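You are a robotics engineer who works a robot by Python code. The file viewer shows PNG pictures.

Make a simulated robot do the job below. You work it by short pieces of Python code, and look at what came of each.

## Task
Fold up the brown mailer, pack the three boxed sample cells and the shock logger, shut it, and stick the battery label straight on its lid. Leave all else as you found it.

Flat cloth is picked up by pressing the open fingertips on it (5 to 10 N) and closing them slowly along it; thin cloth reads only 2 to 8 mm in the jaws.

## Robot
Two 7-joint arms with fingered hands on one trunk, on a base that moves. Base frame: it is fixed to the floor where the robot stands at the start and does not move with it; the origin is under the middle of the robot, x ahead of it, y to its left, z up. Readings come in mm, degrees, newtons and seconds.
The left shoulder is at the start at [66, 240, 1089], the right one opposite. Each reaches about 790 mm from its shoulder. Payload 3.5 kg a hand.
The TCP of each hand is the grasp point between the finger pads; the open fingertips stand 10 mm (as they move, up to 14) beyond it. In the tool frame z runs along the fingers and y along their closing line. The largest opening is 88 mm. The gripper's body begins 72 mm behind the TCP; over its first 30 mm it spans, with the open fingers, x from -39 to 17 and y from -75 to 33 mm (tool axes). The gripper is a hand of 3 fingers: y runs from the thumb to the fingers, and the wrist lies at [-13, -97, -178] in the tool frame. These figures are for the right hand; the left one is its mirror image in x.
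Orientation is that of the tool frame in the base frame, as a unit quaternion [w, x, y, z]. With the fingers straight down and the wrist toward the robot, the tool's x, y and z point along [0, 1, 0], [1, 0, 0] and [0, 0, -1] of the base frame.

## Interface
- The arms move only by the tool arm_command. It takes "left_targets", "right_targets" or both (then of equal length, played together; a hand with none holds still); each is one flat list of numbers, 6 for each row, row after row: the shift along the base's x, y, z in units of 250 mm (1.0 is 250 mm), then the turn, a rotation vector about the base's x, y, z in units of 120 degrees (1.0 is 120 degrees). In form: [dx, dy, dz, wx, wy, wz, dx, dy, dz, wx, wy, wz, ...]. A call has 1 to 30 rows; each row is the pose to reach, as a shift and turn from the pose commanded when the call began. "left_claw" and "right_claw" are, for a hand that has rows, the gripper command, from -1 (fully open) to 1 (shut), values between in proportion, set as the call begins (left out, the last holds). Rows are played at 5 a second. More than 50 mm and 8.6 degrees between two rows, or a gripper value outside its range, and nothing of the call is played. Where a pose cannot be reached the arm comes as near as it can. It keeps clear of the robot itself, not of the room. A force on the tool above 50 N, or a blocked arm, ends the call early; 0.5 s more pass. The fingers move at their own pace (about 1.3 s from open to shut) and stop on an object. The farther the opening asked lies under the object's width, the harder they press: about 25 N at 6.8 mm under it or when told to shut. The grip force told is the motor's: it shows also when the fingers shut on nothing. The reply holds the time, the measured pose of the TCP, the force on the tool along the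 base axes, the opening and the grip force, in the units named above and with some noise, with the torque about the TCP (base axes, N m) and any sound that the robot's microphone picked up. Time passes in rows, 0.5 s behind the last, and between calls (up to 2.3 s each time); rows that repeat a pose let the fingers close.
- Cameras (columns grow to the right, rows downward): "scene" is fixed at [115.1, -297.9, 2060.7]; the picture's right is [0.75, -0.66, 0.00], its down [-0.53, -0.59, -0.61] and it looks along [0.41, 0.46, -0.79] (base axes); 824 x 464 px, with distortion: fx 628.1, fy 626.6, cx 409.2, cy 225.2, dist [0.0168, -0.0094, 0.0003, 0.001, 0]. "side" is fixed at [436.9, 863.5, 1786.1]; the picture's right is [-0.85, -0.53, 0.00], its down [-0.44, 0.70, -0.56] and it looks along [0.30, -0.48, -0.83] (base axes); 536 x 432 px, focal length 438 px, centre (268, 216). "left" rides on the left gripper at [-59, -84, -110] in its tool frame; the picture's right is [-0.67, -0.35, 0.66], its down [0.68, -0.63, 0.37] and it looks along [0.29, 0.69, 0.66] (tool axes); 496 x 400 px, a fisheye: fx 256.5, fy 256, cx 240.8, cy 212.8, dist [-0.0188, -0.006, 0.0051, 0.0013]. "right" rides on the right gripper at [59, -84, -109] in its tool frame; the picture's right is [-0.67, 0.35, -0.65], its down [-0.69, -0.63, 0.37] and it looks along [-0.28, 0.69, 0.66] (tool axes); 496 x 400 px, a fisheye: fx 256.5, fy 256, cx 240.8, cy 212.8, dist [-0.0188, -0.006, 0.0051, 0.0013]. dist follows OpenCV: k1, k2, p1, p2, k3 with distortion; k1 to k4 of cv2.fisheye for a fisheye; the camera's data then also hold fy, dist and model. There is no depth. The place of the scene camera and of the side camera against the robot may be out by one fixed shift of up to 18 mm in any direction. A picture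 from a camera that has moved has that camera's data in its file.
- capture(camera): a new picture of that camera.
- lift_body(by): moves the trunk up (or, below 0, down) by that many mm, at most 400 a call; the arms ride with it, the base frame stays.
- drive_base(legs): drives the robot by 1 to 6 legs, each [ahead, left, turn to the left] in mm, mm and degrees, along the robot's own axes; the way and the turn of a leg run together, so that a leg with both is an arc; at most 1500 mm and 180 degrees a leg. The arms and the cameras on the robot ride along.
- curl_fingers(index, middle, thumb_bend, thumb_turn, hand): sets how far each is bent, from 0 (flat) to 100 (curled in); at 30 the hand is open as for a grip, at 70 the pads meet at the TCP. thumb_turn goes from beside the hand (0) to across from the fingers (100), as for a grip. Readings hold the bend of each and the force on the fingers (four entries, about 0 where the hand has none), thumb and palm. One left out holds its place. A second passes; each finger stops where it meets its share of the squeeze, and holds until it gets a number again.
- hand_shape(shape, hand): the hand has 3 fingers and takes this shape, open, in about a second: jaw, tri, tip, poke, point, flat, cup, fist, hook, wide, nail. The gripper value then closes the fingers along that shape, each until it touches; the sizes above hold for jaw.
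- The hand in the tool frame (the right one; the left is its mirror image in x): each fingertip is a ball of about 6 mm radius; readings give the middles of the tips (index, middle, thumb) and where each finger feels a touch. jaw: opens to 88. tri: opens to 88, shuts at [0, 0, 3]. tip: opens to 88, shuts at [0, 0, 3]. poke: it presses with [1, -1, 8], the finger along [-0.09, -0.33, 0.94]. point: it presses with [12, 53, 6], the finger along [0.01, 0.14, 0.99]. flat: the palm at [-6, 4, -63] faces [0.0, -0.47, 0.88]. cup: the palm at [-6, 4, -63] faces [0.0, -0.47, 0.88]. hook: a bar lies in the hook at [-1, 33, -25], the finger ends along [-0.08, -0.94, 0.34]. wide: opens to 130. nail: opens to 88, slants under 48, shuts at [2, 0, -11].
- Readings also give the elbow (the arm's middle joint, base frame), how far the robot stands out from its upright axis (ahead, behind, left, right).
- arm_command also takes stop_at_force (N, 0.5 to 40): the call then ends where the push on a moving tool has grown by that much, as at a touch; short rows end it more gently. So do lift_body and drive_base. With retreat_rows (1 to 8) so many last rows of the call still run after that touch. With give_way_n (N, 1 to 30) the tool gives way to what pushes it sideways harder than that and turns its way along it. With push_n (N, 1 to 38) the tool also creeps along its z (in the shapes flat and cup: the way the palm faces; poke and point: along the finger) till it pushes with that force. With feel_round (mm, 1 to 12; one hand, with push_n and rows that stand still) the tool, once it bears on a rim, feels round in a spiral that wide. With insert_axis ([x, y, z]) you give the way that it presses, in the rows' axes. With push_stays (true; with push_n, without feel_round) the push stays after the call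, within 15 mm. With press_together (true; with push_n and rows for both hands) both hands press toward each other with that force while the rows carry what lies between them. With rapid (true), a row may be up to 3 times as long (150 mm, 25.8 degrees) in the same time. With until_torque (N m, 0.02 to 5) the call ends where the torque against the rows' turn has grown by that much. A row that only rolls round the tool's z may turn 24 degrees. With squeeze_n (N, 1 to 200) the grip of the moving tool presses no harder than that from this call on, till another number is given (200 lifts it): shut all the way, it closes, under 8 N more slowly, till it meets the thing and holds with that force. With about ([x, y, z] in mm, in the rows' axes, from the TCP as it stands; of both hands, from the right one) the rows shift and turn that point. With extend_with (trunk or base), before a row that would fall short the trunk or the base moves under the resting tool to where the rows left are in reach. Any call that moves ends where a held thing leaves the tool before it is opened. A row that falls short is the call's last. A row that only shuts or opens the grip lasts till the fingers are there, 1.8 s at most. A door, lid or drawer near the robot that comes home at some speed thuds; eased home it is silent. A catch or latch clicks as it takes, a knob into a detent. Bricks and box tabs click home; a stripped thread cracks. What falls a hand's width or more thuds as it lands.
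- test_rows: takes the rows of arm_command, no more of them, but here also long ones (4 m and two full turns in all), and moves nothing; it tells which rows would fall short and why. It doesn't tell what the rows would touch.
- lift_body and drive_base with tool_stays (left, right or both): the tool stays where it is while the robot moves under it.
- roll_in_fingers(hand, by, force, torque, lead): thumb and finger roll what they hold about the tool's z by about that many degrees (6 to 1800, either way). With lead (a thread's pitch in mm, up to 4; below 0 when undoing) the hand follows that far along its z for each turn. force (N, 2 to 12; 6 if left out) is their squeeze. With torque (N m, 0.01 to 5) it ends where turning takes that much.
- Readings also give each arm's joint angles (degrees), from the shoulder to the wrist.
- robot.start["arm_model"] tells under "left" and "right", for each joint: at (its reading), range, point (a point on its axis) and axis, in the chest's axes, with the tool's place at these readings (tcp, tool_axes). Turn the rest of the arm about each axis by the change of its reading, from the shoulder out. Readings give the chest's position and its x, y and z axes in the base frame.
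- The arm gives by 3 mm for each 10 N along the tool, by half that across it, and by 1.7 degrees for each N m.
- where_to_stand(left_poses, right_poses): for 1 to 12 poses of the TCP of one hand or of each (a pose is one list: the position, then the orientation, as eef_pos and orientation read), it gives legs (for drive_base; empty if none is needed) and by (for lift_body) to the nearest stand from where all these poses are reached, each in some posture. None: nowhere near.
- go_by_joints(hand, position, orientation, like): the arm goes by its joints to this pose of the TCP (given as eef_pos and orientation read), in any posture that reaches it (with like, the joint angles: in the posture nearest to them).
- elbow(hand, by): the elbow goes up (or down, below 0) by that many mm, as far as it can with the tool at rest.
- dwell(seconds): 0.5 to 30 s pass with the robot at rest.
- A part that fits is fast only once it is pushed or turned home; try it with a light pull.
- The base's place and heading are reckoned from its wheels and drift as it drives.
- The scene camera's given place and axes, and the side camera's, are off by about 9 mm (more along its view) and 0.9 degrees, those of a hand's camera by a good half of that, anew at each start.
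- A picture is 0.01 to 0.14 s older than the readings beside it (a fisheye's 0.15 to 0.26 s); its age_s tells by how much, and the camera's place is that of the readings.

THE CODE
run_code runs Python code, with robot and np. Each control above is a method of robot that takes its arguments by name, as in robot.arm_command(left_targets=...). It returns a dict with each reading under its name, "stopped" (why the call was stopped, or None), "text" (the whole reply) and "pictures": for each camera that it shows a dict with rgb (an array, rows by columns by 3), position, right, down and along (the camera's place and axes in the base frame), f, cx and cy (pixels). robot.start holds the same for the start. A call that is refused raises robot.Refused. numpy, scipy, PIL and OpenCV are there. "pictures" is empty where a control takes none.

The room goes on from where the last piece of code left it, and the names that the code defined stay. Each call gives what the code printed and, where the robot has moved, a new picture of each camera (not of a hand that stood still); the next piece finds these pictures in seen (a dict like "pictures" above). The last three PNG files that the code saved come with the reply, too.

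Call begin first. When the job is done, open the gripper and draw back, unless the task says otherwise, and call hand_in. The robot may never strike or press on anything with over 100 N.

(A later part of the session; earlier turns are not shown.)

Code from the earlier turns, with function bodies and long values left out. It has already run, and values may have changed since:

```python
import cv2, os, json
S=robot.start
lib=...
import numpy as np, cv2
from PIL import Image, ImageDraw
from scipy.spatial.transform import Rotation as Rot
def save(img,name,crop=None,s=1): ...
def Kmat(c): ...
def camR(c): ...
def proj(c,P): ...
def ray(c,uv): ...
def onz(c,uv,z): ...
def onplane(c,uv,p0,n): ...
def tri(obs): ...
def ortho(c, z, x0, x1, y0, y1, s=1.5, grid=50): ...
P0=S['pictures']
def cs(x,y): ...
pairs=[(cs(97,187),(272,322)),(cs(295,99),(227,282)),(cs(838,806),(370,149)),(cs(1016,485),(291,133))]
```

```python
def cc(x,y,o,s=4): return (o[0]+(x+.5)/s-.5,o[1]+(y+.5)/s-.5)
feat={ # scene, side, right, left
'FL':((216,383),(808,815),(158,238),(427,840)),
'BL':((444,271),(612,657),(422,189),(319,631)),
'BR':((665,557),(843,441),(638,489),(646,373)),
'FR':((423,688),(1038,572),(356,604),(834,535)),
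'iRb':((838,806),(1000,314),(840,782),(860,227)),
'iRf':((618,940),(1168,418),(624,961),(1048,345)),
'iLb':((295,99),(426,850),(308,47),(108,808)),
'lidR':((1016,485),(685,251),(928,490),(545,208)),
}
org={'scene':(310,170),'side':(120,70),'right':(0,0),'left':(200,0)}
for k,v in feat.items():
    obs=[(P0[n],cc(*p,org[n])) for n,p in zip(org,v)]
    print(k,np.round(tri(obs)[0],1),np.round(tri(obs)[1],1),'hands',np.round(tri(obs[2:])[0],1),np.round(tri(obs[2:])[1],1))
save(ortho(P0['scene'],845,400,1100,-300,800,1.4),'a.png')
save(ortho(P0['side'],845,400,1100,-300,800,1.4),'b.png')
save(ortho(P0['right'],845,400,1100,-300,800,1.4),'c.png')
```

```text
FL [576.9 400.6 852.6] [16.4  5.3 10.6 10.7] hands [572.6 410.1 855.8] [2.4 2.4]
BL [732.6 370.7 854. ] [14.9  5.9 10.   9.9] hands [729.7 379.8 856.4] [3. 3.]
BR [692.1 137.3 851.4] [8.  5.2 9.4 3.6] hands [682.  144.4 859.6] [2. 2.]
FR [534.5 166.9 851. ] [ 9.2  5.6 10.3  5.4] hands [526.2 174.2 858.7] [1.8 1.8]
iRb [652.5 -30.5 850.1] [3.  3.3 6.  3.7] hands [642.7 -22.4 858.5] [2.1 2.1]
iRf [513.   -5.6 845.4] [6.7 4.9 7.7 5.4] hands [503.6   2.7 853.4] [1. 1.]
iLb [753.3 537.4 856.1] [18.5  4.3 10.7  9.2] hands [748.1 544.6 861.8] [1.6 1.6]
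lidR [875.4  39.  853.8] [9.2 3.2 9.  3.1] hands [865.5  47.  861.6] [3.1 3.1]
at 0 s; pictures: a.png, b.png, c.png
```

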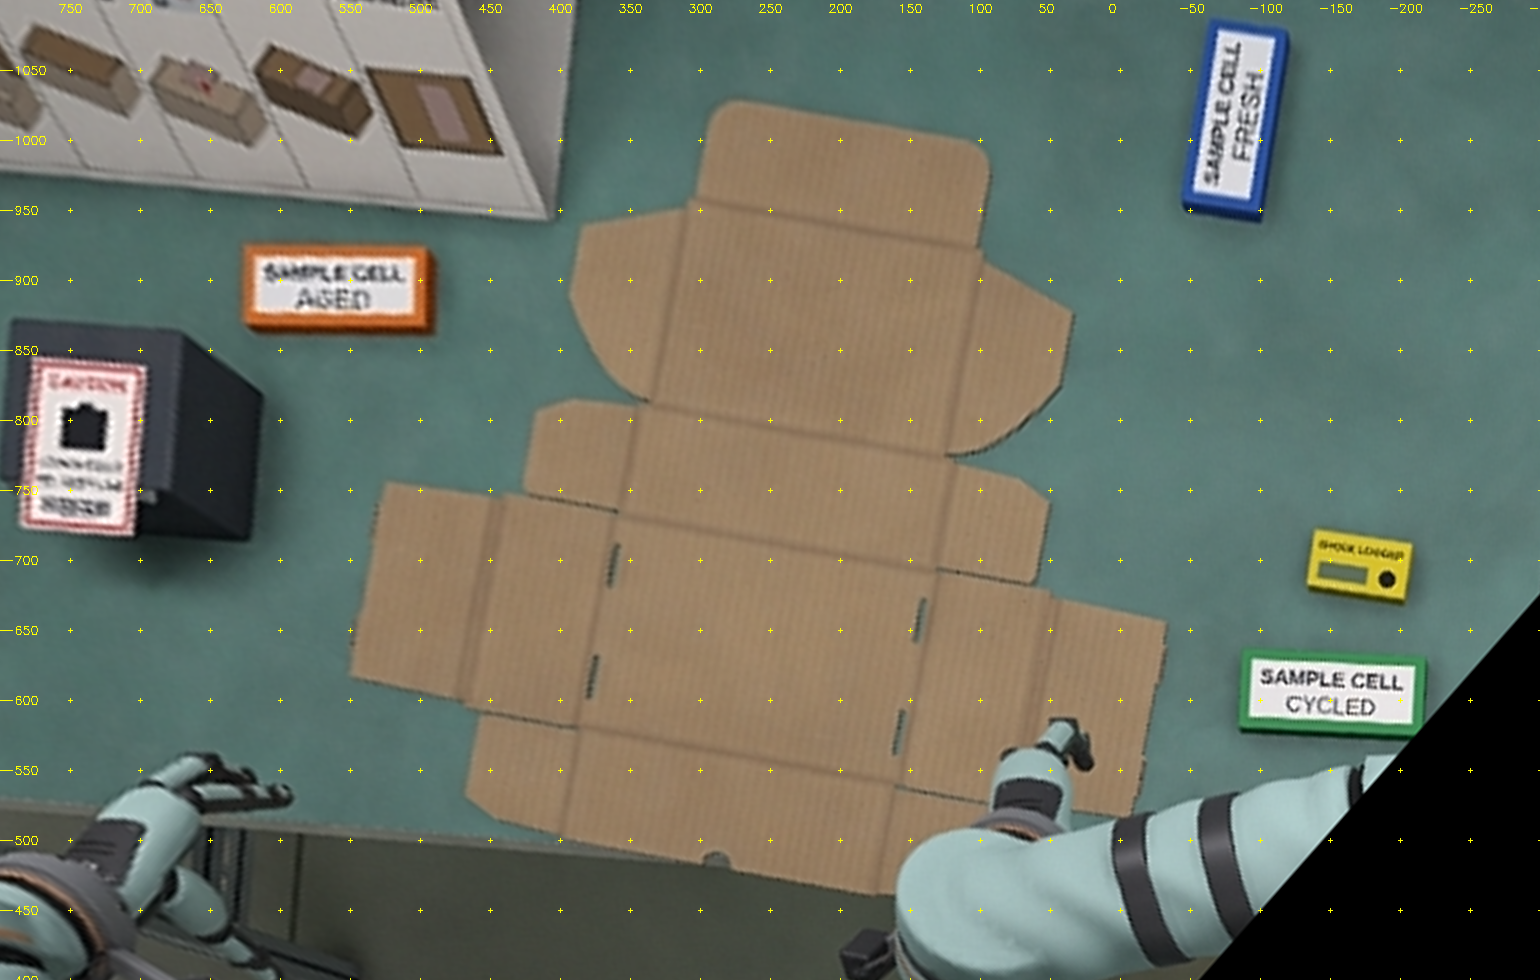

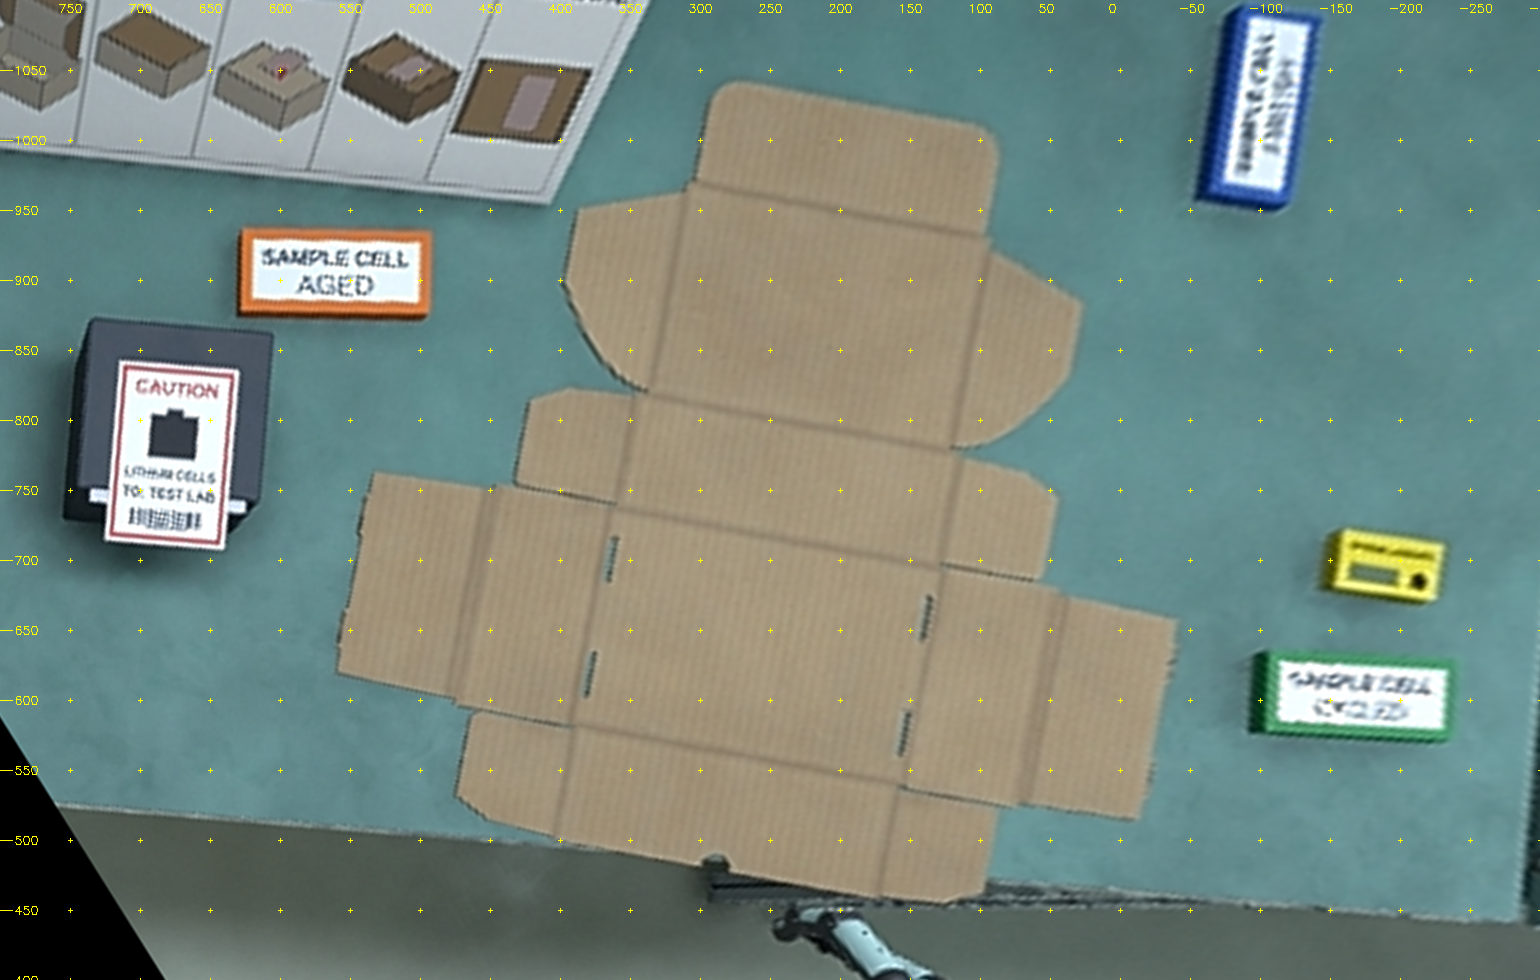

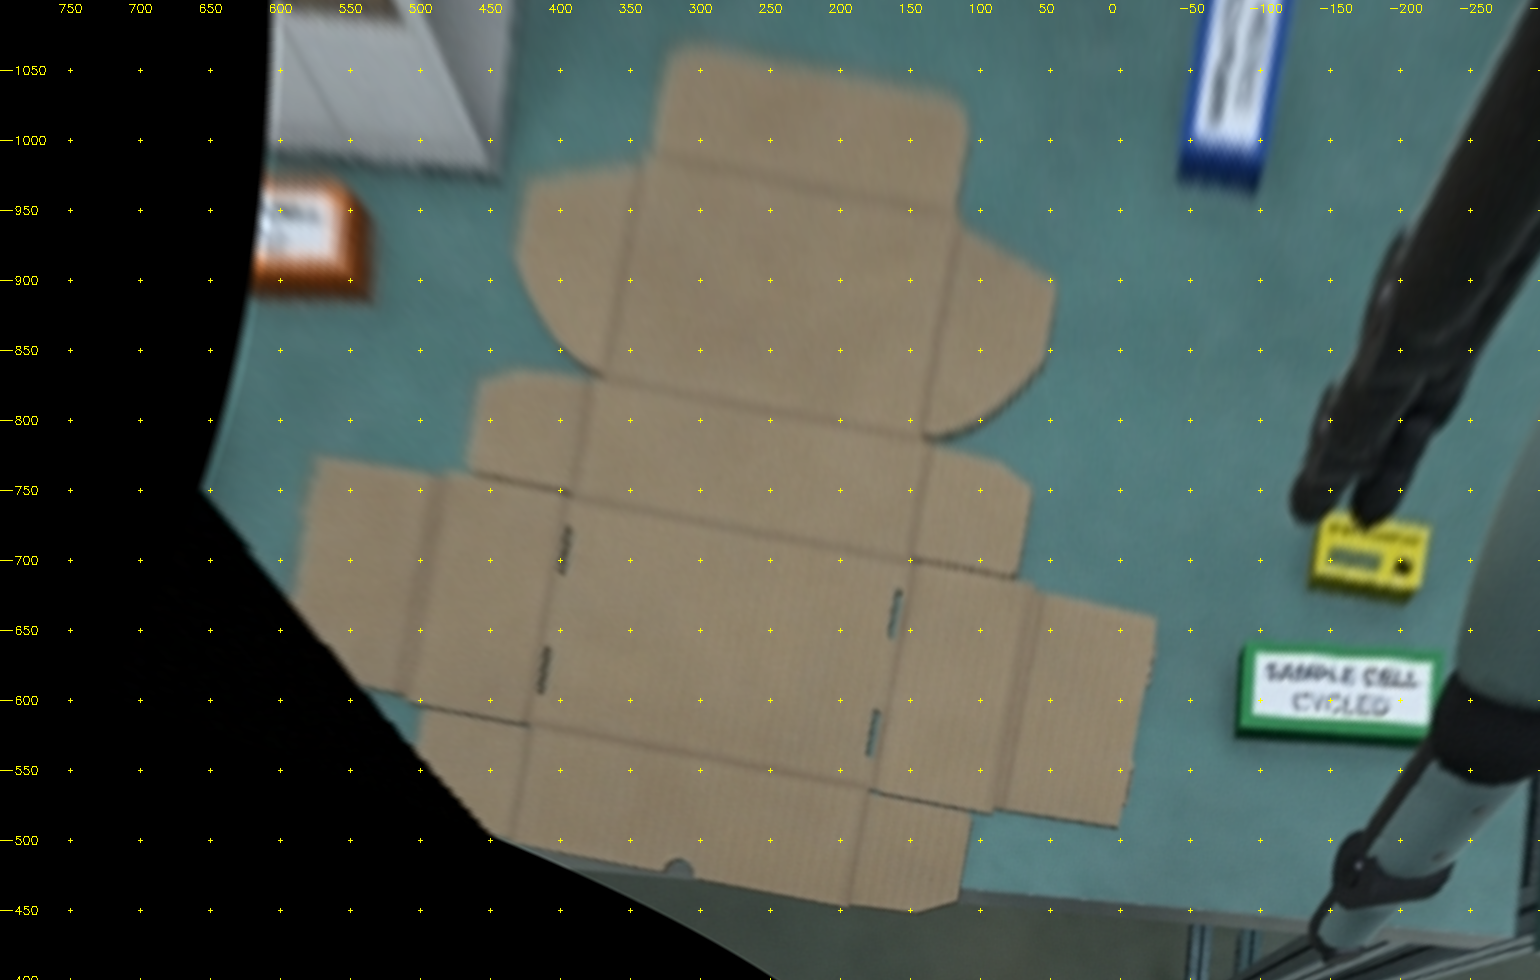

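```python
import time
lib2 = r'''
from scipy.optimize import least_squares
AM=robot.start['arm_model']
def q2R(q): return Rot.from_quat([q[1],q[2],q[3],q[0]]).as_matrix()
def R2q(R):
    x,y,z,w=Rot.from_matrix(R).as_quat(); return [float(w),float(x),float(y),float(z)]
def rv(v,deg=None):
    v=np.array(v,float)
    if deg is not None: v=v/np.linalg.norm(v)*np.radians(deg)
    return Rot.from_rotvec(v).as_matrix()
def Rz(d): return rv([0,0,1],d)
def Ry(d): return rv([0,1,0],d)
def Rx(d): return rv([1,0,0],d)
def unit(v): v=np.array(v,float); return v/np.linalg.norm(v)
def Rzy(z,y):
    z=unit(z); y=np.array(y,float); y=unit(y-z*(y@z)); return np.stack([np.cross(y,z),y,z],1)
def _rod(a,t):
    K=np.array([[0,-a[2],a[1]],[a[2],0,-a[0]],[-a[1],a[0],0]]); return np.eye(3)+np.sin(t)*K+(1-np.cos(t))*K@K
_AM={h:dict(at=np.array(AM[h]['at']),pt=np.array(AM[h]['point']),ax=np.array([unit(a) for a in AM[h]['axis']]),tcp=np.array(AM[h]['tcp']),R=Rot.from_matrix(np.array(AM[h]['tool_axes']).T).as_matrix(),rng=np.array(AM[h]['range'])) for h in AM}
def fk(h,q,chest):
    m=_AM[h]; R=np.array(chest[1]).T.copy(); t=np.array(chest[0],float); pts=[];axs=[]
    for i in range(7):
        p=m['pt'][i]; pts.append(R@p+t); axs.append(R@m['ax'][i])
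        Ri=_rod(m['ax'][i],np.radians(q[i]-m['at'][i])); t=t+R@(p-Ri@p); R=R@Ri
    return R@m['tcp']+t, R@m['R'], np.array(pts), np.array(axs)
def ik(h,p,R,q0,chest,it=60,mg=4):
    q=np.array(q0,float); lo=_AM[h]['rng'][:,0]+mg; hi=_AM[h]['rng'][:,1]-mg
    for k in range(it):
        pp,RR,pts,axs=fk(h,q,chest)
        e=np.r_[p-pp,200*Rot.from_matrix(R@RR.T).as_rotvec()]
        if np.linalg.norm(e)<0.3: break
        J=np.r_[np.cross(axs,pp-pts).T,200*axs.T]
        w=np.ones(7)
        for _ in range(2):
            Jw=J*w; dq=w*(Jw.T@np.linalg.solve(Jw@Jw.T+100*np.eye(6),e))
            bad=((q<=lo+1e-6)&(dq<0))|((q>=hi-1e-6)&(dq>0))
            if not bad.any(): break
            w[bad]=0
        dq=np.degrees(dq); s=min(1,20/max(abs(dq).max(),1e-9)); q=np.clip(q+dq*s,lo,hi)
    return q,float(np.linalg.norm(e)),pts
class St: pass
st=St(); st.r=robot.start; st.cmd={}
def chest(): return (st.r['chest position'],st.r['chest axes'])
def meas(h): return np.array(st.r[h+'_eef_pos'],float),q2R(st.r[h+'_orientation'])
def jq(h): return np.array(st.r[h+'_joint angles'],float)
def sync(h=None):
    for k in ([h] if h else ['left','right']): st.cmd[k]=meas(k)
sync()
def tips(h):
    p,R=meas(h); return p+np.array(st.r[h+'_fingertips'])@R.T
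def upd(r,resync=False):
    st.r=r
    if resync: sync()
    return r
def extra(r):
    return [l for l in r['text'].split('\n') if not any(l.startswith(k) for k in ('left_','right_','time:','trunk travel','robot x','stands out','chest ','at '))]
def rep(h=None):
    r=st.r
    for k in ([h] if h else ['left','right']):
        print(k,'p',r[k+'_eef_pos'],'err',np.round(meas(k)[0]-st.cmd[k][0],1),round(np.degrees(Rot.from_matrix(meas(k)[1]@st.cmd[k][1].T).magnitude()),1),'F',r[k+'_contact_force'],'open',r[k+'_opening'],'g',r[k+'_gripper_force'],'ff',r[k+'_finger forces'],'q',np.round(jq(k)).astype(int).tolist(),'el',np.round(r[k+'_elbow']).astype(int).tolist())
def nsteps(a,b,mm,dg):
    return max(1,int(np.ceil(max(np.linalg.norm(b[0]-a[0])/mm,np.degrees(Rot.from_matrix(b[1]@a[1].T).magnitude())/dg)-1e-6)))
def interp(a,b,n):
    w=Rot.from_matrix(b[1]@a[1].T).as_rotvec()
    return [(a[0]+(b[0]-a[0])*k/n, rv(w*k/n)@a[1]) for k in range(1,n+1)]
def densify(a,poses,mm,dg):
    out=[]
    for b in poses:
        b=(np.array(b[0],float),a[1] if b[1] is None else b[1]); out+=interp(a,b,nsteps(a,b,mm,dg)); a=b
    return out
def torows(a,poses):
    out=[]
    for p,R in poses: out+=list((p-a[0])/250)+list(np.degrees(Rot.from_matrix(R@a[1].T).as_rotvec())/120)
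    return [float(x) for x in out]
def play(paths,claw=None,quiet=False,**kw):
    # paths: {hand:[poses]} already dense
    n=max(len(v) for v in paths.values()); paths={h:v+[v[-1]]*(n-len(v)) for h,v in paths.items()}
    i=0
    while i<n:
        j=min(n,i+30)
        while j>i+1 and any(np.degrees(Rot.from_matrix(v[k][1]@st.cmd[h][1].T).magnitude())>115 or np.abs(v[k][0]-st.cmd[h][0]).max()>245 for h,v in paths.items() for k in range(i,j)): j-=1
        a=dict(kw)
        for h,v in paths.items():
            a[h+'_targets']=torows(st.cmd[h],v[i:j])
            if claw and h in claw and claw[h] is not None: a[h+'_claw']=float(claw[h])
        r=upd(robot.arm_command(**a)); ex=extra(r)
        if ex and not quiet: print('  >>',ex)
        if r['stopped']:
            if not quiet: print('  STOP:',r['stopped'])
            for h in paths: sync(h)
            return r
        for h,v in paths.items():
            st.cmd[h]=v[j-1]
            if 'push_n' in kw or 'give_way_n' in kw: sync(h)
            elif np.linalg.norm(meas(h)[0]-v[j-1][0])>12:
                print('  FELL SHORT',h,np.round(meas(h)[0]-v[j-1][0],1)); sync(h); return r
        i=j
    return r
def mv(h,*poses,mm=30,dg=7,claw=None,hold=0,**kw):
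    P=densify(st.cmd[h],poses,mm,dg); P+=[P[-1]]*hold
    return play({h:P},{h:claw},**kw)
def mv2(L,R,mm=30,dg=7,claw=None,**kw):
    ps={'left':[],'right':[]}; a={h:st.cmd[h] for h in ps}
    for l,r in zip(L,R):
        b={'left':l,'right':r}; b={h:(np.array(v[0],float),a[h][1] if v[1] is None else v[1]) for h,v in b.items()}
        n=max(nsteps(a[h],b[h],mm,dg) for h in ps)
        for h in ps: ps[h]+=interp(a[h],b[h],n)
        a=b
    return play(ps,claw,**kw)
def rel(h,d,**kw): return mv(h,(st.cmd[h][0]+np.array(d,float),None),**kw)
def grip(h,c,n=1,**kw): return play({h:[st.cmd[h]]*n},{h:c},**kw)
def cl(mm): return float(np.clip(1-2*mm/88,-1,1))
def shape(h,s): return upd(robot.hand_shape(shape=s,hand=h))
def test(h,*poses,mm=40,dg=8):
    P=densify(st.cmd[h],poses,mm,dg)
    if len(P)>30: P=[P[int(round(k))] for k in np.linspace(0,len(P)-1,30)]
    return robot.test_rows(**{h+'_targets':torows(st.cmd[h],P)})['text']
def cap(n): return robot.capture(camera=n)['pictures'][n]
'''
open('lib2.py','w').write(lib2); exec(lib2)
for h in ['left','right']:
    p,R,pts,ax=fk(h,jq(h),chest()); print(p,meas(h)[0]); print(np.round(pts))
print(S['text'][-600:])
print(test('right',(np.array([500,100,950]),None)))
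```

```text
[ 367.70669798  419.76246623 1131.91582395] [ 370.5  421.2 1128.5]
[[  72.  173. 1087.]
 [  67.  240. 1089.]
 [  62.  330. 1095.]
 [  73.  540. 1130.]
 [ 142.  523. 1195.]
 [ 270.  432. 1310.]
 [ 304.  432. 1266.]]
[ 402.66931194  -13.11100775 1085.49060962] [ 406.   -11.5 1083.7]
[[  71. -173. 1087.]
 [  93. -231. 1115.]
 [ 163. -263. 1162.]
 [ 334. -311. 1279.]
 [ 341. -216. 1285.]
 [ 306.  -26. 1263.]
 [ 339.  -26. 1219.]]
01, -0.01, -0.02]
right_opening: 87.5
right_gripper_force: 0.1
right_shape: jaw
right_bend: [30.0, 30.0, 30.0, 97.0]
right_finger forces: [0.1, 0.0, 0.0, 0.1, 0.0, 0.0]
right_fingertips: [[4.8, 48.9, 1.9], [-9.6, 49.6, 2.8], [0.0, -50.0, 1.0]]
right_joint angles: [129.6, 49.8, -75.2, 123.1, -128.6, 111.2, -113.9]
right_elbow: [336.3, -311.2, 1277.7]
trunk travel left (down, up): [-175.0, 280.0]
robot x, y, heading: [-3.2, 0.3, 0.1]
stands out: [469.0, 230.0, 607.0, 365.0]
chest position: [35.3, 1.4, 1094.2]
chest axes: [[0.9782, -0.0003, -0.2075], [0.0, 1.0, -0.0014], [0.2075, 0.0014, 0.9782]]
every row is in reach
right fingertips at the last pose, as now bent (base frame): [[547.0, 104.0, 949.0], [548.0, 90.0, 948.0], [448.0, 99.0, 950.0]]
at 0 s; pictures: scene, side
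```

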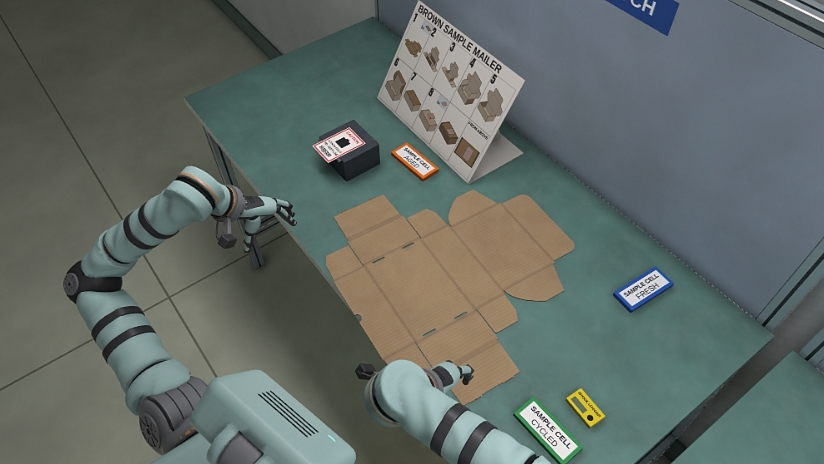

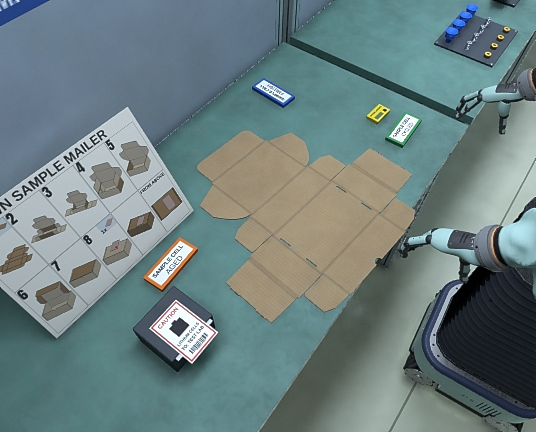

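```python
r=upd(robot.lift_body(by=180),True); print(extra(r), chest(), r['stands out'], r['trunk travel left (down, up)']); rep()
r=upd(robot.drive_base(legs=[[60,330,0],[0,0,-6]]),True); print(extra(r), r['robot x, y, heading'], chest()); rep()
```

```text
[] ([-19.9, 1.3, 1280.3], [[0.9996, -0.0001, -0.0292], [0.0, 1.0, -0.0016], [0.0292, 0.0016, 0.9996]]) [469.0, 230.0, 603.0, 363.0] [-355.0, 100.0]
left p [371.6, 422.3, 1308.8] err [0. 0. 0.] 0.0 F [0.2, -0.4, 1.0] open 87.6 g 0.0 ff [0.0, 0.0, 0.1, 0.0, 0.0, 0.1] q [-10, 101, 44, 111, 127, -98, 56] el [34, 530, 1356]
right p [404.2, -10.2, 1261.3] err [0. 0. 0.] 0.0 F [0.1, -0.2, 0.2] open 87.6 g 0.1 ff [0.1, 0.1, 0.0, 0.0, 0.1, 0.0] q [126, 47, -90, 115, -120, 91, -112] el [265, -304, 1494]
[] [63.3, 322.8, -6.7] ([44.8, 325.7, 1281.0], [[0.9925, -0.1189, -0.0294], [0.1189, 0.9929, -0.0012], [0.0293, -0.0023, 0.9996]])
left p [482.5, 695.3, 1309.7] err [0. 0. 0.] 0.0 F [0.0, -0.4, 0.5] open 87.6 g 0.1 ff [0.1, 0.1, 0.1, 0.0, 0.0, 0.0] q [-10, 102, 43, 110, 128, -98, 56] el [163, 846, 1358]
right p [464.7, 260.7, 1263.7] err [0. 0. 0.] 0.0 F [0.0, 1.1, 0.3] open 87.6 g 0.1 ff [0.1, 0.1, 0.0, 0.0, 0.1, 0.1] q [126, 48, -90, 115, -120, 91, -112] el [289, -13, 1494]
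at 6 s; pictures: scene, right, left, side
```

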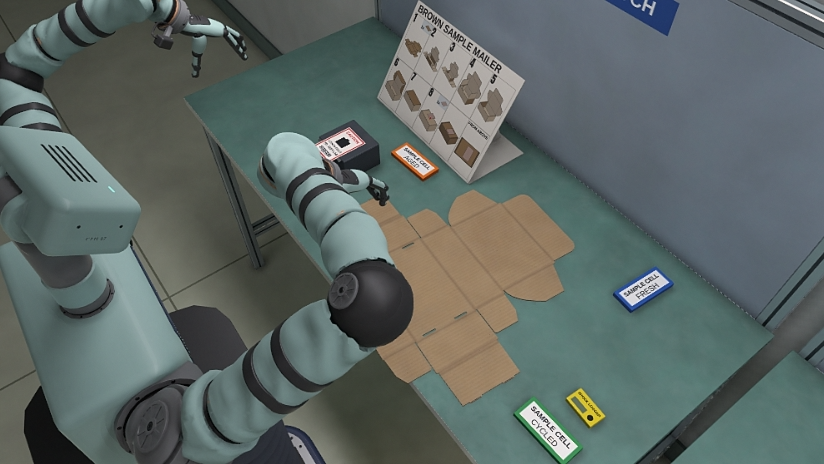

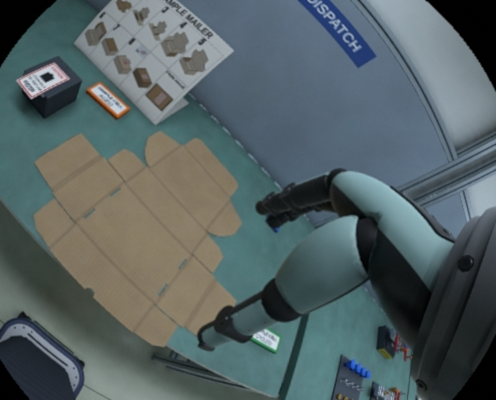

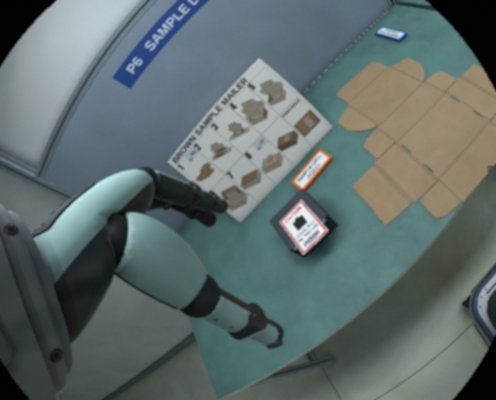

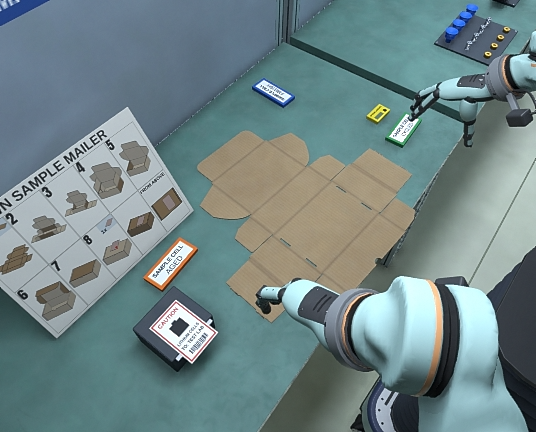

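```python
R0=Rzy([0,0,-1],[1,0,0])
def sols(h,p,R,ch=None,n=14,seed=0):
    ch=ch or chest(); rng=np.random.default_rng(seed); out=[]
    lo,hi=_AM[h]['rng'].T
    for i in range(n):
        q0=lo+(hi-lo)*(0.15+0.7*rng.random(7))
        q,e,pts=ik(h,np.array(p,float),R,q0,ch,it=50)
        if e<1: out.append((q,pts))
    return out
t=time.time()
for d,hz in [(400,240),(400,420),(480,240),(480,330),(480,420),(560,240),(560,330)]:
    ch=([0,0,hz],np.eye(3))
    print('d',d,'h',hz)
    for tilt in [-30,0,30,55]:
        row=[]
        for yaw in [-90,-45,0,45,90,135,180]:
            R=Rz(yaw)@Ry(-tilt)@R0
            s=sols('right',[d,-50,20],R,ch,n=6)
            row.append(len(s))
        print('  tilt',tilt,row)
print(time.time()-t)
```

```text
d 400 h 240
  tilt -30 [1, 3, 3, 4, 2, 2, 1]
  tilt 0 [0, 0, 1, 3, 4, 2, 2]
  tilt 30 [0, 2, 3, 2, 3, 2, 3]
  tilt 55 [0, 4, 3, 4, 2, 2, 0]
d 400 h 420
  tilt -30 [3, 3, 3, 3, 3, 4, 4]
  tilt 0 [1, 3, 2, 2, 3, 4, 2]
  tilt 30 [0, 4, 4, 4, 3, 6, 0]
  tilt 55 [0, 5, 5, 5, 2, 0, 0]
d 480 h 240
  tilt -30 [1, 3, 3, 2, 2, 2, 1]
  tilt 0 [0, 2, 2, 5, 3, 2, 2]
  tilt 30 [0, 3, 2, 5, 3, 2, 0]
  tilt 55 [0, 4, 3, 4, 2, 0, 0]
d 480 h 330
  tilt -30 [2, 4, 3, 3, 3, 2, 1]
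  tilt 0 [0, 3, 2, 3, 3, 1, 4]
  tilt 30 [0, 3, 3, 4, 6, 0, 0]
  tilt 55 [0, 5, 5, 3, 2, 0, 0]
d 480 h 420
  tilt -30 [3, 4, 3, 4, 3, 4, 4]
  tilt 0 [1, 3, 4, 3, 4, 5, 0]
  tilt 30 [0, 4, 4, 3, 6, 0, 0]
  tilt 55 [0, 5, 5, 4, 6, 0, 0]
d 560 h 240
  tilt -30 [2, 4, 3, 2, 3, 3, 2]
  tilt 0 [1, 4, 3, 5, 4, 0, 0]
  tilt 30 [0, 4, 2, 5, 5, 0, 0]
  tilt 55 [0, 3, 4, 5, 3, 0, 0]
d 560 h 330
  tilt -30 [3, 4, 3, 2, 3, 3, 5]
  tilt 0 [3, 3, 3, 5, 4, 0, 0]
  tilt 30 [0, 3, 3, 5, 5, 0, 0]
  tilt 55 [0, 4, 4, 4, 0, 0, 0]
30.85981798171997
at 6 s; pictures: none, as the robot has not moved
```

```python
r=upd(robot.drive_base(legs=[[55,0,0]]),True); print(extra(r), r['robot x, y, heading'], chest())
def O(yaw,tilt=0,roll=0): return Rz(yaw)@Ry(-tilt)@Rx(roll)@R0
for h,p,R in [('right',[560,60,1050],O(35)),('left',[600,490,1050],O(-50))]:
    for q,pts in sols(h,p,R,n=14): print(h,np.round(q).astype(int),np.round(pts[3]))
```

```text
[] [121.3, 316.6, -6.7] ([104.3, 318.4, 1281.7], [[0.9921, -0.1209, -0.0336], [0.1209, 0.9927, -0.0013], [0.0335, -0.0028, 0.9994]])
right [ 106   70 -124  113   82  -18   35] [ 309. -147. 1403.]
right [118 -19 142 112  95  97  31] [ 388.  235. 1347.]
right [118 -19 143 112 -26 -97 -90] [ 388.  235. 1347.]
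right [  41   61  -37  112 -133   75  168] [ 261. -178. 1187.]
right [  30   39  -13  111 -157  103  144] [ 260. -113. 1090.]
right [  82   75  -92  113 -113   38 -168] [ 287. -181. 1335.]
right [  81   75  -92  113 -113   38 -168] [ 287. -181. 1334.]
right [  30   39  -12  111   88 -104   28] [ 260. -112. 1089.]
right [  35   -8   25  112   78 -153   19] [ 299.  102. 1040.]
left [ 116   69 -141  114   96   -6   16] [ 403.  712. 1434.]
left [111 -19 134 114  91 109  23] [ 411.  337. 1321.]
left [117 -13 143 113 -28 -99 -96] [ 418.  352. 1359.]
left [  43   71  -43  114 -122   64  168] [ 358.  788. 1228.]
left [  37   66  -34  113 -127   71  164] [ 353.  782. 1199.]
left [ 109   74 -131  114  -95   14 -168] [ 396.  734. 1411.]
left [ 109   74 -131  114  -95   14 -168] [ 396.  734. 1411.]
left [ 27  46 -11 113  92 -98  24] [ 342.  731. 1104.]
left [  32   -1   24  113   91 -157   26] [ 344.  520. 1031.]
at 8 s; pictures: scene, right, left, side
```

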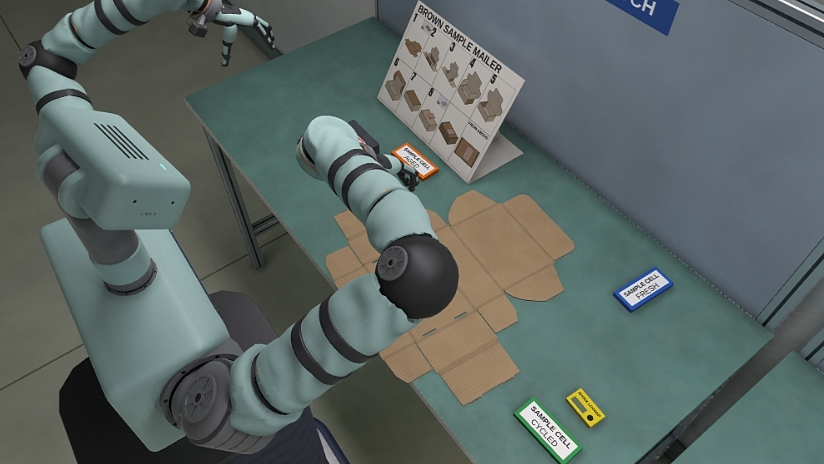

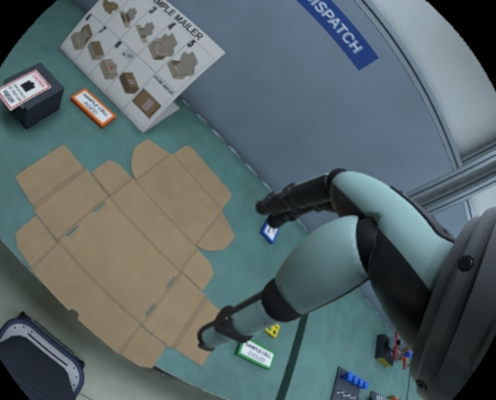

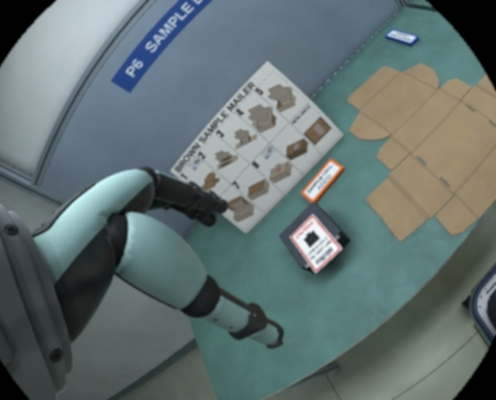

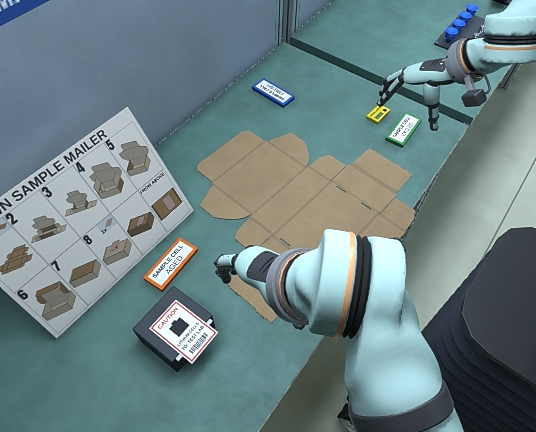

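```python
def gbj(h,p,R,like=None):
    a=dict(hand=h,position=[float(x) for x in p],orientation=R2q(R))
    if like is not None: a['like']=[float(x) for x in like]
    r=upd(robot.go_by_joints(**a)); sync(h); 
    if extra(r) or r['stopped']: print(extra(r),r['stopped'])
    return r
gbj('right',[560,60,1130],O(35),[45,60,-35,112,90,-80,30]); rep()
mv('left',([600,490,1100],O(-50))); mv('right',([560,60,1100],O(35))); rep()
```

```text
left p [538.4, 686.7, 1310.0] err [-6.2 -0.5  2.5] 0.3 F [0.9, -0.1, -0.2] open 87.6 g 0.0 ff [0.0, 0.0, 0.1, 0.1, 0.1, 0.0] q [-10, 102, 43, 110, 127, -98, 56] el [219, 838, 1359]
right p [560.2, 59.3, 1128.7] err [0. 0. 0.] 0.0 F [0.3, 0.1, -0.2] open 88.0 g 0.0 ff [0.1, 0.0, 0.1, 0.1, 0.0, 0.0] q [50, 65, -35, 113, 100, -82, 35] el [272, -184, 1236]
  >> ["left joints allow a turn about the tool's z of: [20.0, 0.0]"]
  >> ["right joints allow a turn about the tool's z of: [90.0, -90.0]"]
left p [594.4, 489.1, 1103.3] err [-5.6 -0.9  3.3] 0.4 F [-0.4, -1.1, 0.4] open 87.6 g 0.1 ff [0.0, 0.1, 0.0, 0.0, 0.1, 0.0] q [-58, 142, 45, 109, 130, -21, -6] el [346, 725, 1436]
right p [558.4, 59.0, 1100.2] err [-1.6 -1.   0.2] 0.0 F [-0.3, 0.5, -0.3] open 88.0 g 0.1 ff [0.0, 0.1, 0.1, 0.0, 0.0, 0.0] q [47, 64, -35, 114, 96, -80, 34] el [267, -182, 1215]
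at 16 s; pictures: scene, right, left, side
```

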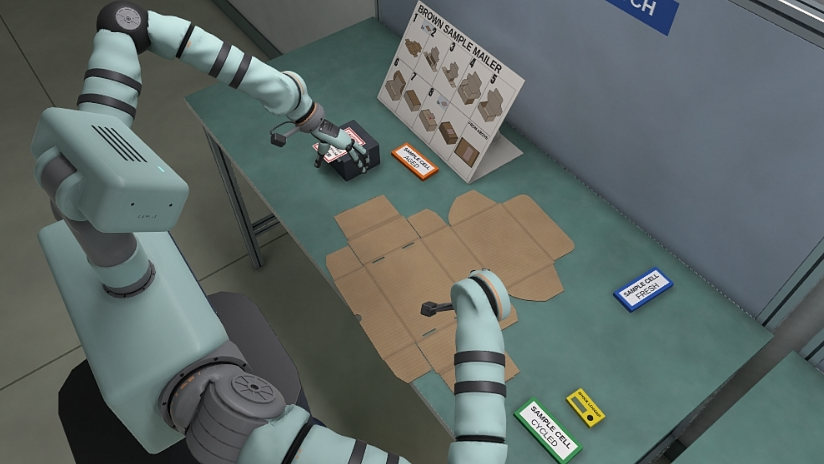

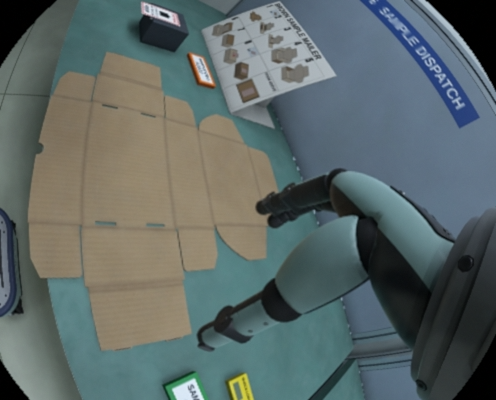

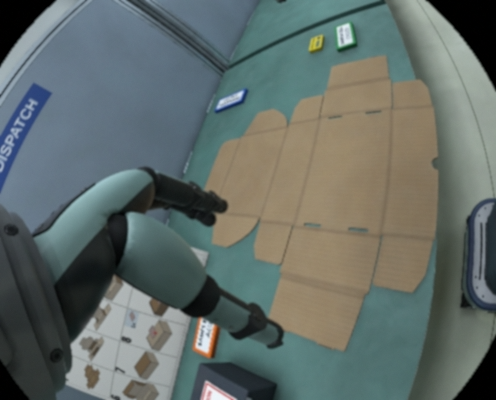

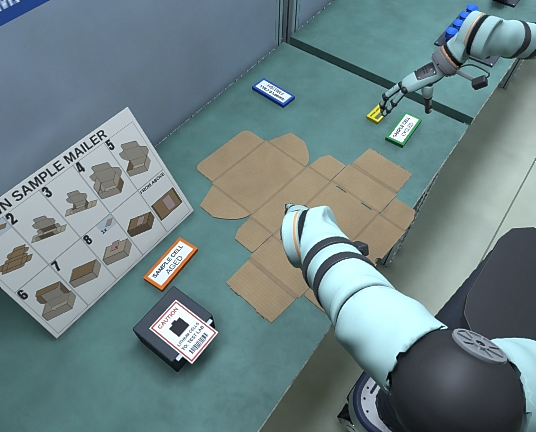

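```python
gbj('left',[600,490,1130],O(-50),[45,60,-35,112,92,-80,28]); rep('left')
def settle(t=0.5):
    return upd(robot.dwell(seconds=t),True)
settle()
CAL=[]
def grab():
    robot.dwell(seconds=0.5)
    for n in ['left','right']: CAL.append((n,cap(n)))
grab()
for L,R in [(([640,480,1000],O(-60)),([600,70,1000],O(45))),
            (([660,480,1040],O(-20,-15)),([640,70,1040],O(5,-15))),
            (([740,430,1020],O(-90,-10)),([700,70,1020],O(75,-10))),
            (([720,470,1080],O(-50,-25)),([680,60,1080],O(35,-25)))]:
    mv2([L],[R]); grab(); rep()
im=np.vstack([np.hstack([c['rgb'] for n,c in CAL if n==k]) for k in ['left','right']])
save(im,'a.png',s=0.7)
```

```text
left p [601.4, 490.9, 1130.4] err [0. 0. 0.] 0.0 F [-0.4, 0.4, -0.9] open 87.6 g 0.1 ff [0.1, 0.0, 0.0, 0.1, 0.1, 0.0] q [45, 70, -30, 115, 104, -80, 28] el [361, 785, 1238]
  >> ["left joints allow a turn about the tool's z of: [230.0, -110.0]", "right joints allow a turn about the tool's z of: [110.0, -240.0]"]
left p [637.9, 481.0, 998.7] err [-2.1  1.  -1.3] 0.3 F [0.0, -0.2, 0.2] open 87.7 g 0.1 ff [0.1, 0.0, 0.0, 0.0, 0.0, 0.0] q [38, 55, -34, 96, 97, -72, 0] el [370, 740, 1160]
right p [600.8, 71.8, 1001.0] err [0.8 1.8 1. ] 0.3 F [0.6, -0.7, -0.2] open 88.0 g 0.1 ff [0.0, 0.1, 0.1, 0.1, 0.0, 0.0] q [43, 50, -39, 95, 92, -72, 7] el [288, -144, 1156]
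  >> ["left joints allow a turn about the tool's z of: [100.0, -110.0]", "right joints allow a turn about the tool's z of: [110.0, -80.0]"]
left p [660.7, 480.6, 1039.7] err [ 0.7  0.6 -0.3] 0.2 F [0.1, -0.3, 0.5] open 87.7 g 0.0 ff [0.0, 0.1, 0.0, 0.0, 0.0, 0.0] q [55, 55, -47, 96, 91, -94, 61] el [419, 715, 1212]
right p [640.8, 72.4, 1040.5] err [0.8 2.4 0.5] 0.3 F [-0.3, 0.4, 0.5] open 88.0 g 0.0 ff [0.0, 0.0, 0.0, 0.0, 0.0, 0.0] q [61, 45, -50, 86, 89, -96, 64] el [355, -104, 1210]
  >> ["left joints allow a turn about the tool's z of: [10.0, -170.0]", "right joints allow a turn about the tool's z of: [160.0, 0.0]"]
left p [737.9, 429.6, 1019.0] err [-2.1 -0.4 -1. ] 0.2 F [0.7, 0.1, 0.4] open 87.7 g 0.1 ff [0.0, 0.1, 0.0, 0.1, 0.0, 0.1] q [68, 30, -38, 42, 112, -100, -37] el [474, 584, 1214]
right p [700.3, 71.2, 1021.0] err [0.3 1.2 1. ] 0.1 F [-0.3, 0.3, -0.7] open 88.0 g 0.1 ff [0.0, 0.0, 0.0, 0.1, 0.0, 0.0] q [69, 27, -38, 39, 110, -99, -36] el [405, -18, 1214]
  >> ["left joints allow a turn about the tool's z of: [30.0, -120.0]", "right joints allow a turn about the tool's z of: [110.0, -20.0]"]
left p [717.5, 471.0, 1079.7] err [-2.5  1.  -0.3] 0.3 F [0.4, 0.2, 0.4] open 87.7 g 0.1 ff [0.1, 0.0, 0.0, 0.0, 0.1, 0.1] q [71, 42, -49, 62, 109, -106, 20] el [469, 635, 1249]
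right p [682.2, 61.1, 1079.7] err [ 2.2  1.1 -0.3] 0.3 F [0.0, 0.1, -0.2] open 88.0 g 0.0 ff [0.0, 0.1, 0.0, 0.0, 0.0, 0.0] q [74, 34, -48, 55, 106, -106, 22] el [403, -41, 1249]
at 31 s; pictures: scene, right, left, side, a.png
```

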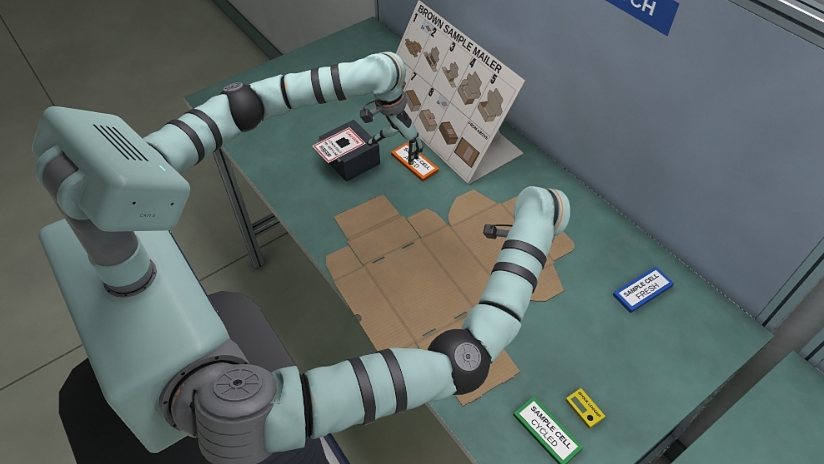

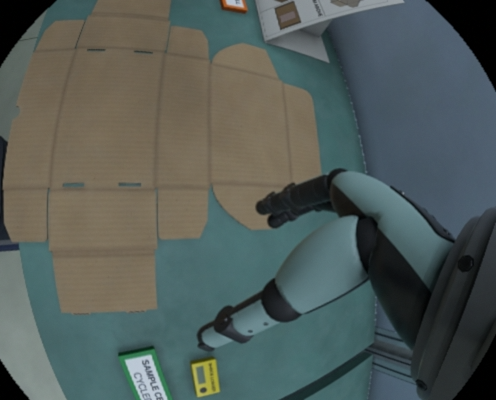

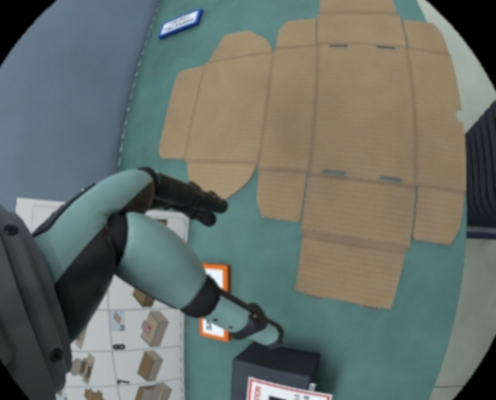

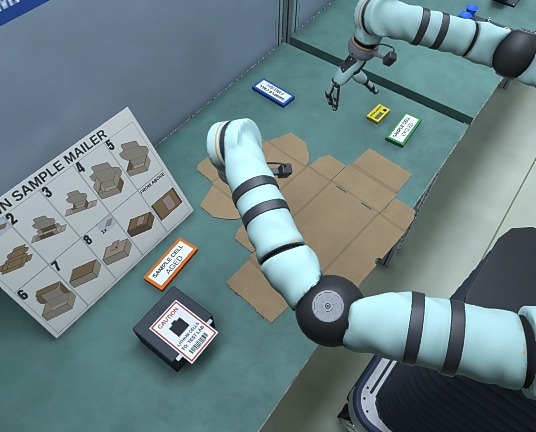

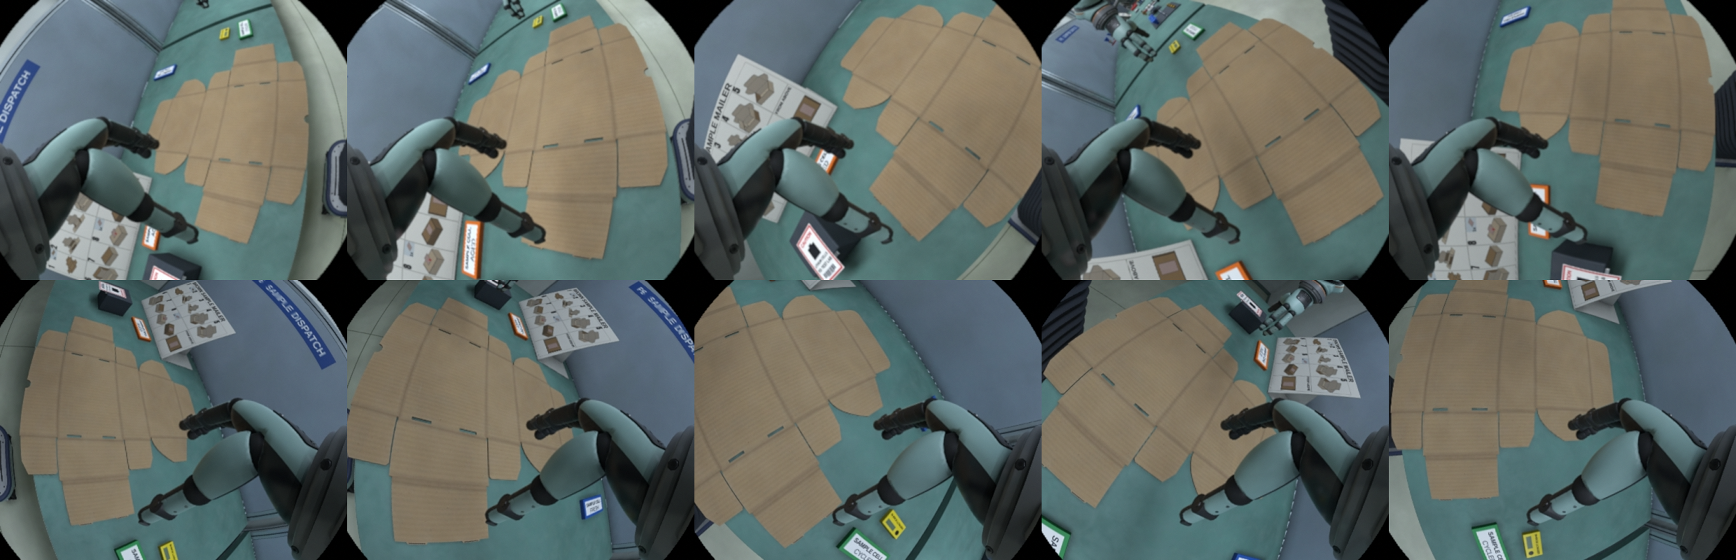

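```python
import pickle
pickle.dump((CAL,P0),open('cal.pkl','wb'))
def patch(c,z,x,y,hw,s=2):
    xs=x+np.arange(-hw*s,hw*s+1)/s; ys=y+np.arange(-hw*s,hw*s+1)/s
    X,Y=np.meshgrid(xs,ys,indexing='ij'); P=np.stack([X.ravel(),Y.ravel(),np.full(X.size,z)],1)
    uv=proj(c,P).reshape(X.shape+(2,)).astype(np.float32)
    H,W=c['rgb'].shape[:2]
    ok=(uv[...,0].min()>1)&(uv[...,0].max()<W-2)&(uv[...,1].min()>1)&(uv[...,1].max()<H-2)
    return cv2.remap(c['rgb'],uv[...,0],uv[...,1],cv2.INTER_CUBIC).astype(np.float32),ok
def featim(p):
    g=(p[...,0]-p[...,2])/(p.sum(2)+30); g=g+0.25*np.log(p.sum(2)+30)*0.5
    return cv2.GaussianBlur(g.astype(np.float32),(0,0),2.5)
# feature points picked in the side ortho (z=845): pixel -> side image pixel
pp=[(337,672),(374,473),(456,705),(455,795),(575,725),(616,504),(515,482),(530,400),(648,390),(578,210),(692,188),(720,90),(992,135),(990,245),(1082,303),(955,450),(1057,497),(1042,578),(945,565),(1177,620),(1140,819),(903,788),(716,862),(590,674),(612,559),(926,618),(904,734),(985,893)]
ref=P0['side']
uvref=proj(ref,[[1100-b/1.4,800-a/1.4,845] for a,b in pp])
def adj(c,d):
    c=dict(c); Rm=camR(c); c['position']=np.array(c['position'])+Rm.T@d[:3]; Rn=rv(d[3:]/1000)@Rm
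    c['right'],c['down'],c['along']=Rn; return c
views=[('side',P0['side']),('scene',P0['scene'])]+CAL
D={k:np.zeros(6) for k in ['side','scene','left','right']}
zt=857.
for it in range(3):
    cr=adj(ref,D['side']); X=onz(cr,uvref,zt); obs=[]
    sr=[22,8,5][it]
    for vi,(n,c) in enumerate(views):
        ca=adj(c,D[n])
        for k,x in enumerate(X):
            if vi==0: obs.append((vi,k,uvref[k])); continue
            T,_=patch(cr,zt,x[0],x[1],20); I,ok=patch(ca,zt,x[0],x[1],20+sr)
            if not ok: continue
            m=cv2.matchTemplate(featim(I),featim(T),cv2.TM_CCOEFF_NORMED); i,j=np.unravel_index(m.argmax(),m.shape)
            if m.max()<0.9 or i in(0,m.shape[0]-1) or j in (0,m.shape[1]-1): continue
            obs.append((vi,k,proj(ca,[x[0]+i/2-sr,x[1]+j/2-sr,zt])[0]))
    names=list(D)
    byv={vi:([k for v,k,u in obs if v==vi],np.array([u for v,k,u in obs if v==vi])) for vi in range(len(views))}
    def res(a):
        d={n:a[6*i:6*i+6] for i,n in enumerate(names)}; z=a[24]; XY=a[25:].reshape(-1,2); XX=np.c_[XY,np.full(len(XY),z)]
        o=[]
        for vi,(ks,us) in byv.items():
            if len(ks): o.append((proj(adj(views[vi][1],d[views[vi][0]]),XX[ks])-us).ravel())
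        for n in names: o.append(d[n]/(np.array([15,15,15,16,16,16]) if n in('side','scene') else np.array([4,4,4,8,8,8]))*0.5)
        return np.concatenate(o)
    s=least_squares(res,np.r_[np.concatenate([D[n] for n in names]),zt,X[:,:2].ravel()],loss='soft_l1',f_scale=0.7)
    D={n:s.x[6*i:6*i+6] for i,n in enumerate(names)}; zt=s.x[24]; XY=s.x[25:].reshape(-1,2)
    print(it,len(obs),[len(v[0]) for v in byv.values()],'med',np.median(abs(s.fun)),'rms',np.sqrt(np.mean(s.fun**2)),'z',zt)
for n in D: print(n,np.round(D[n],1))
```

```text
0 275 [28, 27, 27, 26, 23, 22, 22, 19, 18, 17, 24, 22] med 0.22099528024884307 rms 0.6011315166904179 z 863.4237272411876
1 281 [28, 27, 26, 26, 24, 23, 22, 19, 20, 21, 24, 21] med 0.22328160041745093 rms 0.4247597072705683 z 863.4494360742938
2 282 [28, 27, 26, 26, 24, 23, 22, 19, 20, 21, 24, 22] med 0.21785759610526156 rms 0.42633166438756387 z 863.4636805801965
side [ -0.3   2.    2.4   4.6 -14.5  -2.7]
scene [-14.7  11.9 -13.5 -13.5   3.8 -12.1]
left [ 4.1 -2.8 -4.7  5.2 -0.6 -2.7]
right [-5.1 -2.9 -3.7  6.7  5.5  3.2]
at 31 s; pictures: none, as the robot has not moved
```

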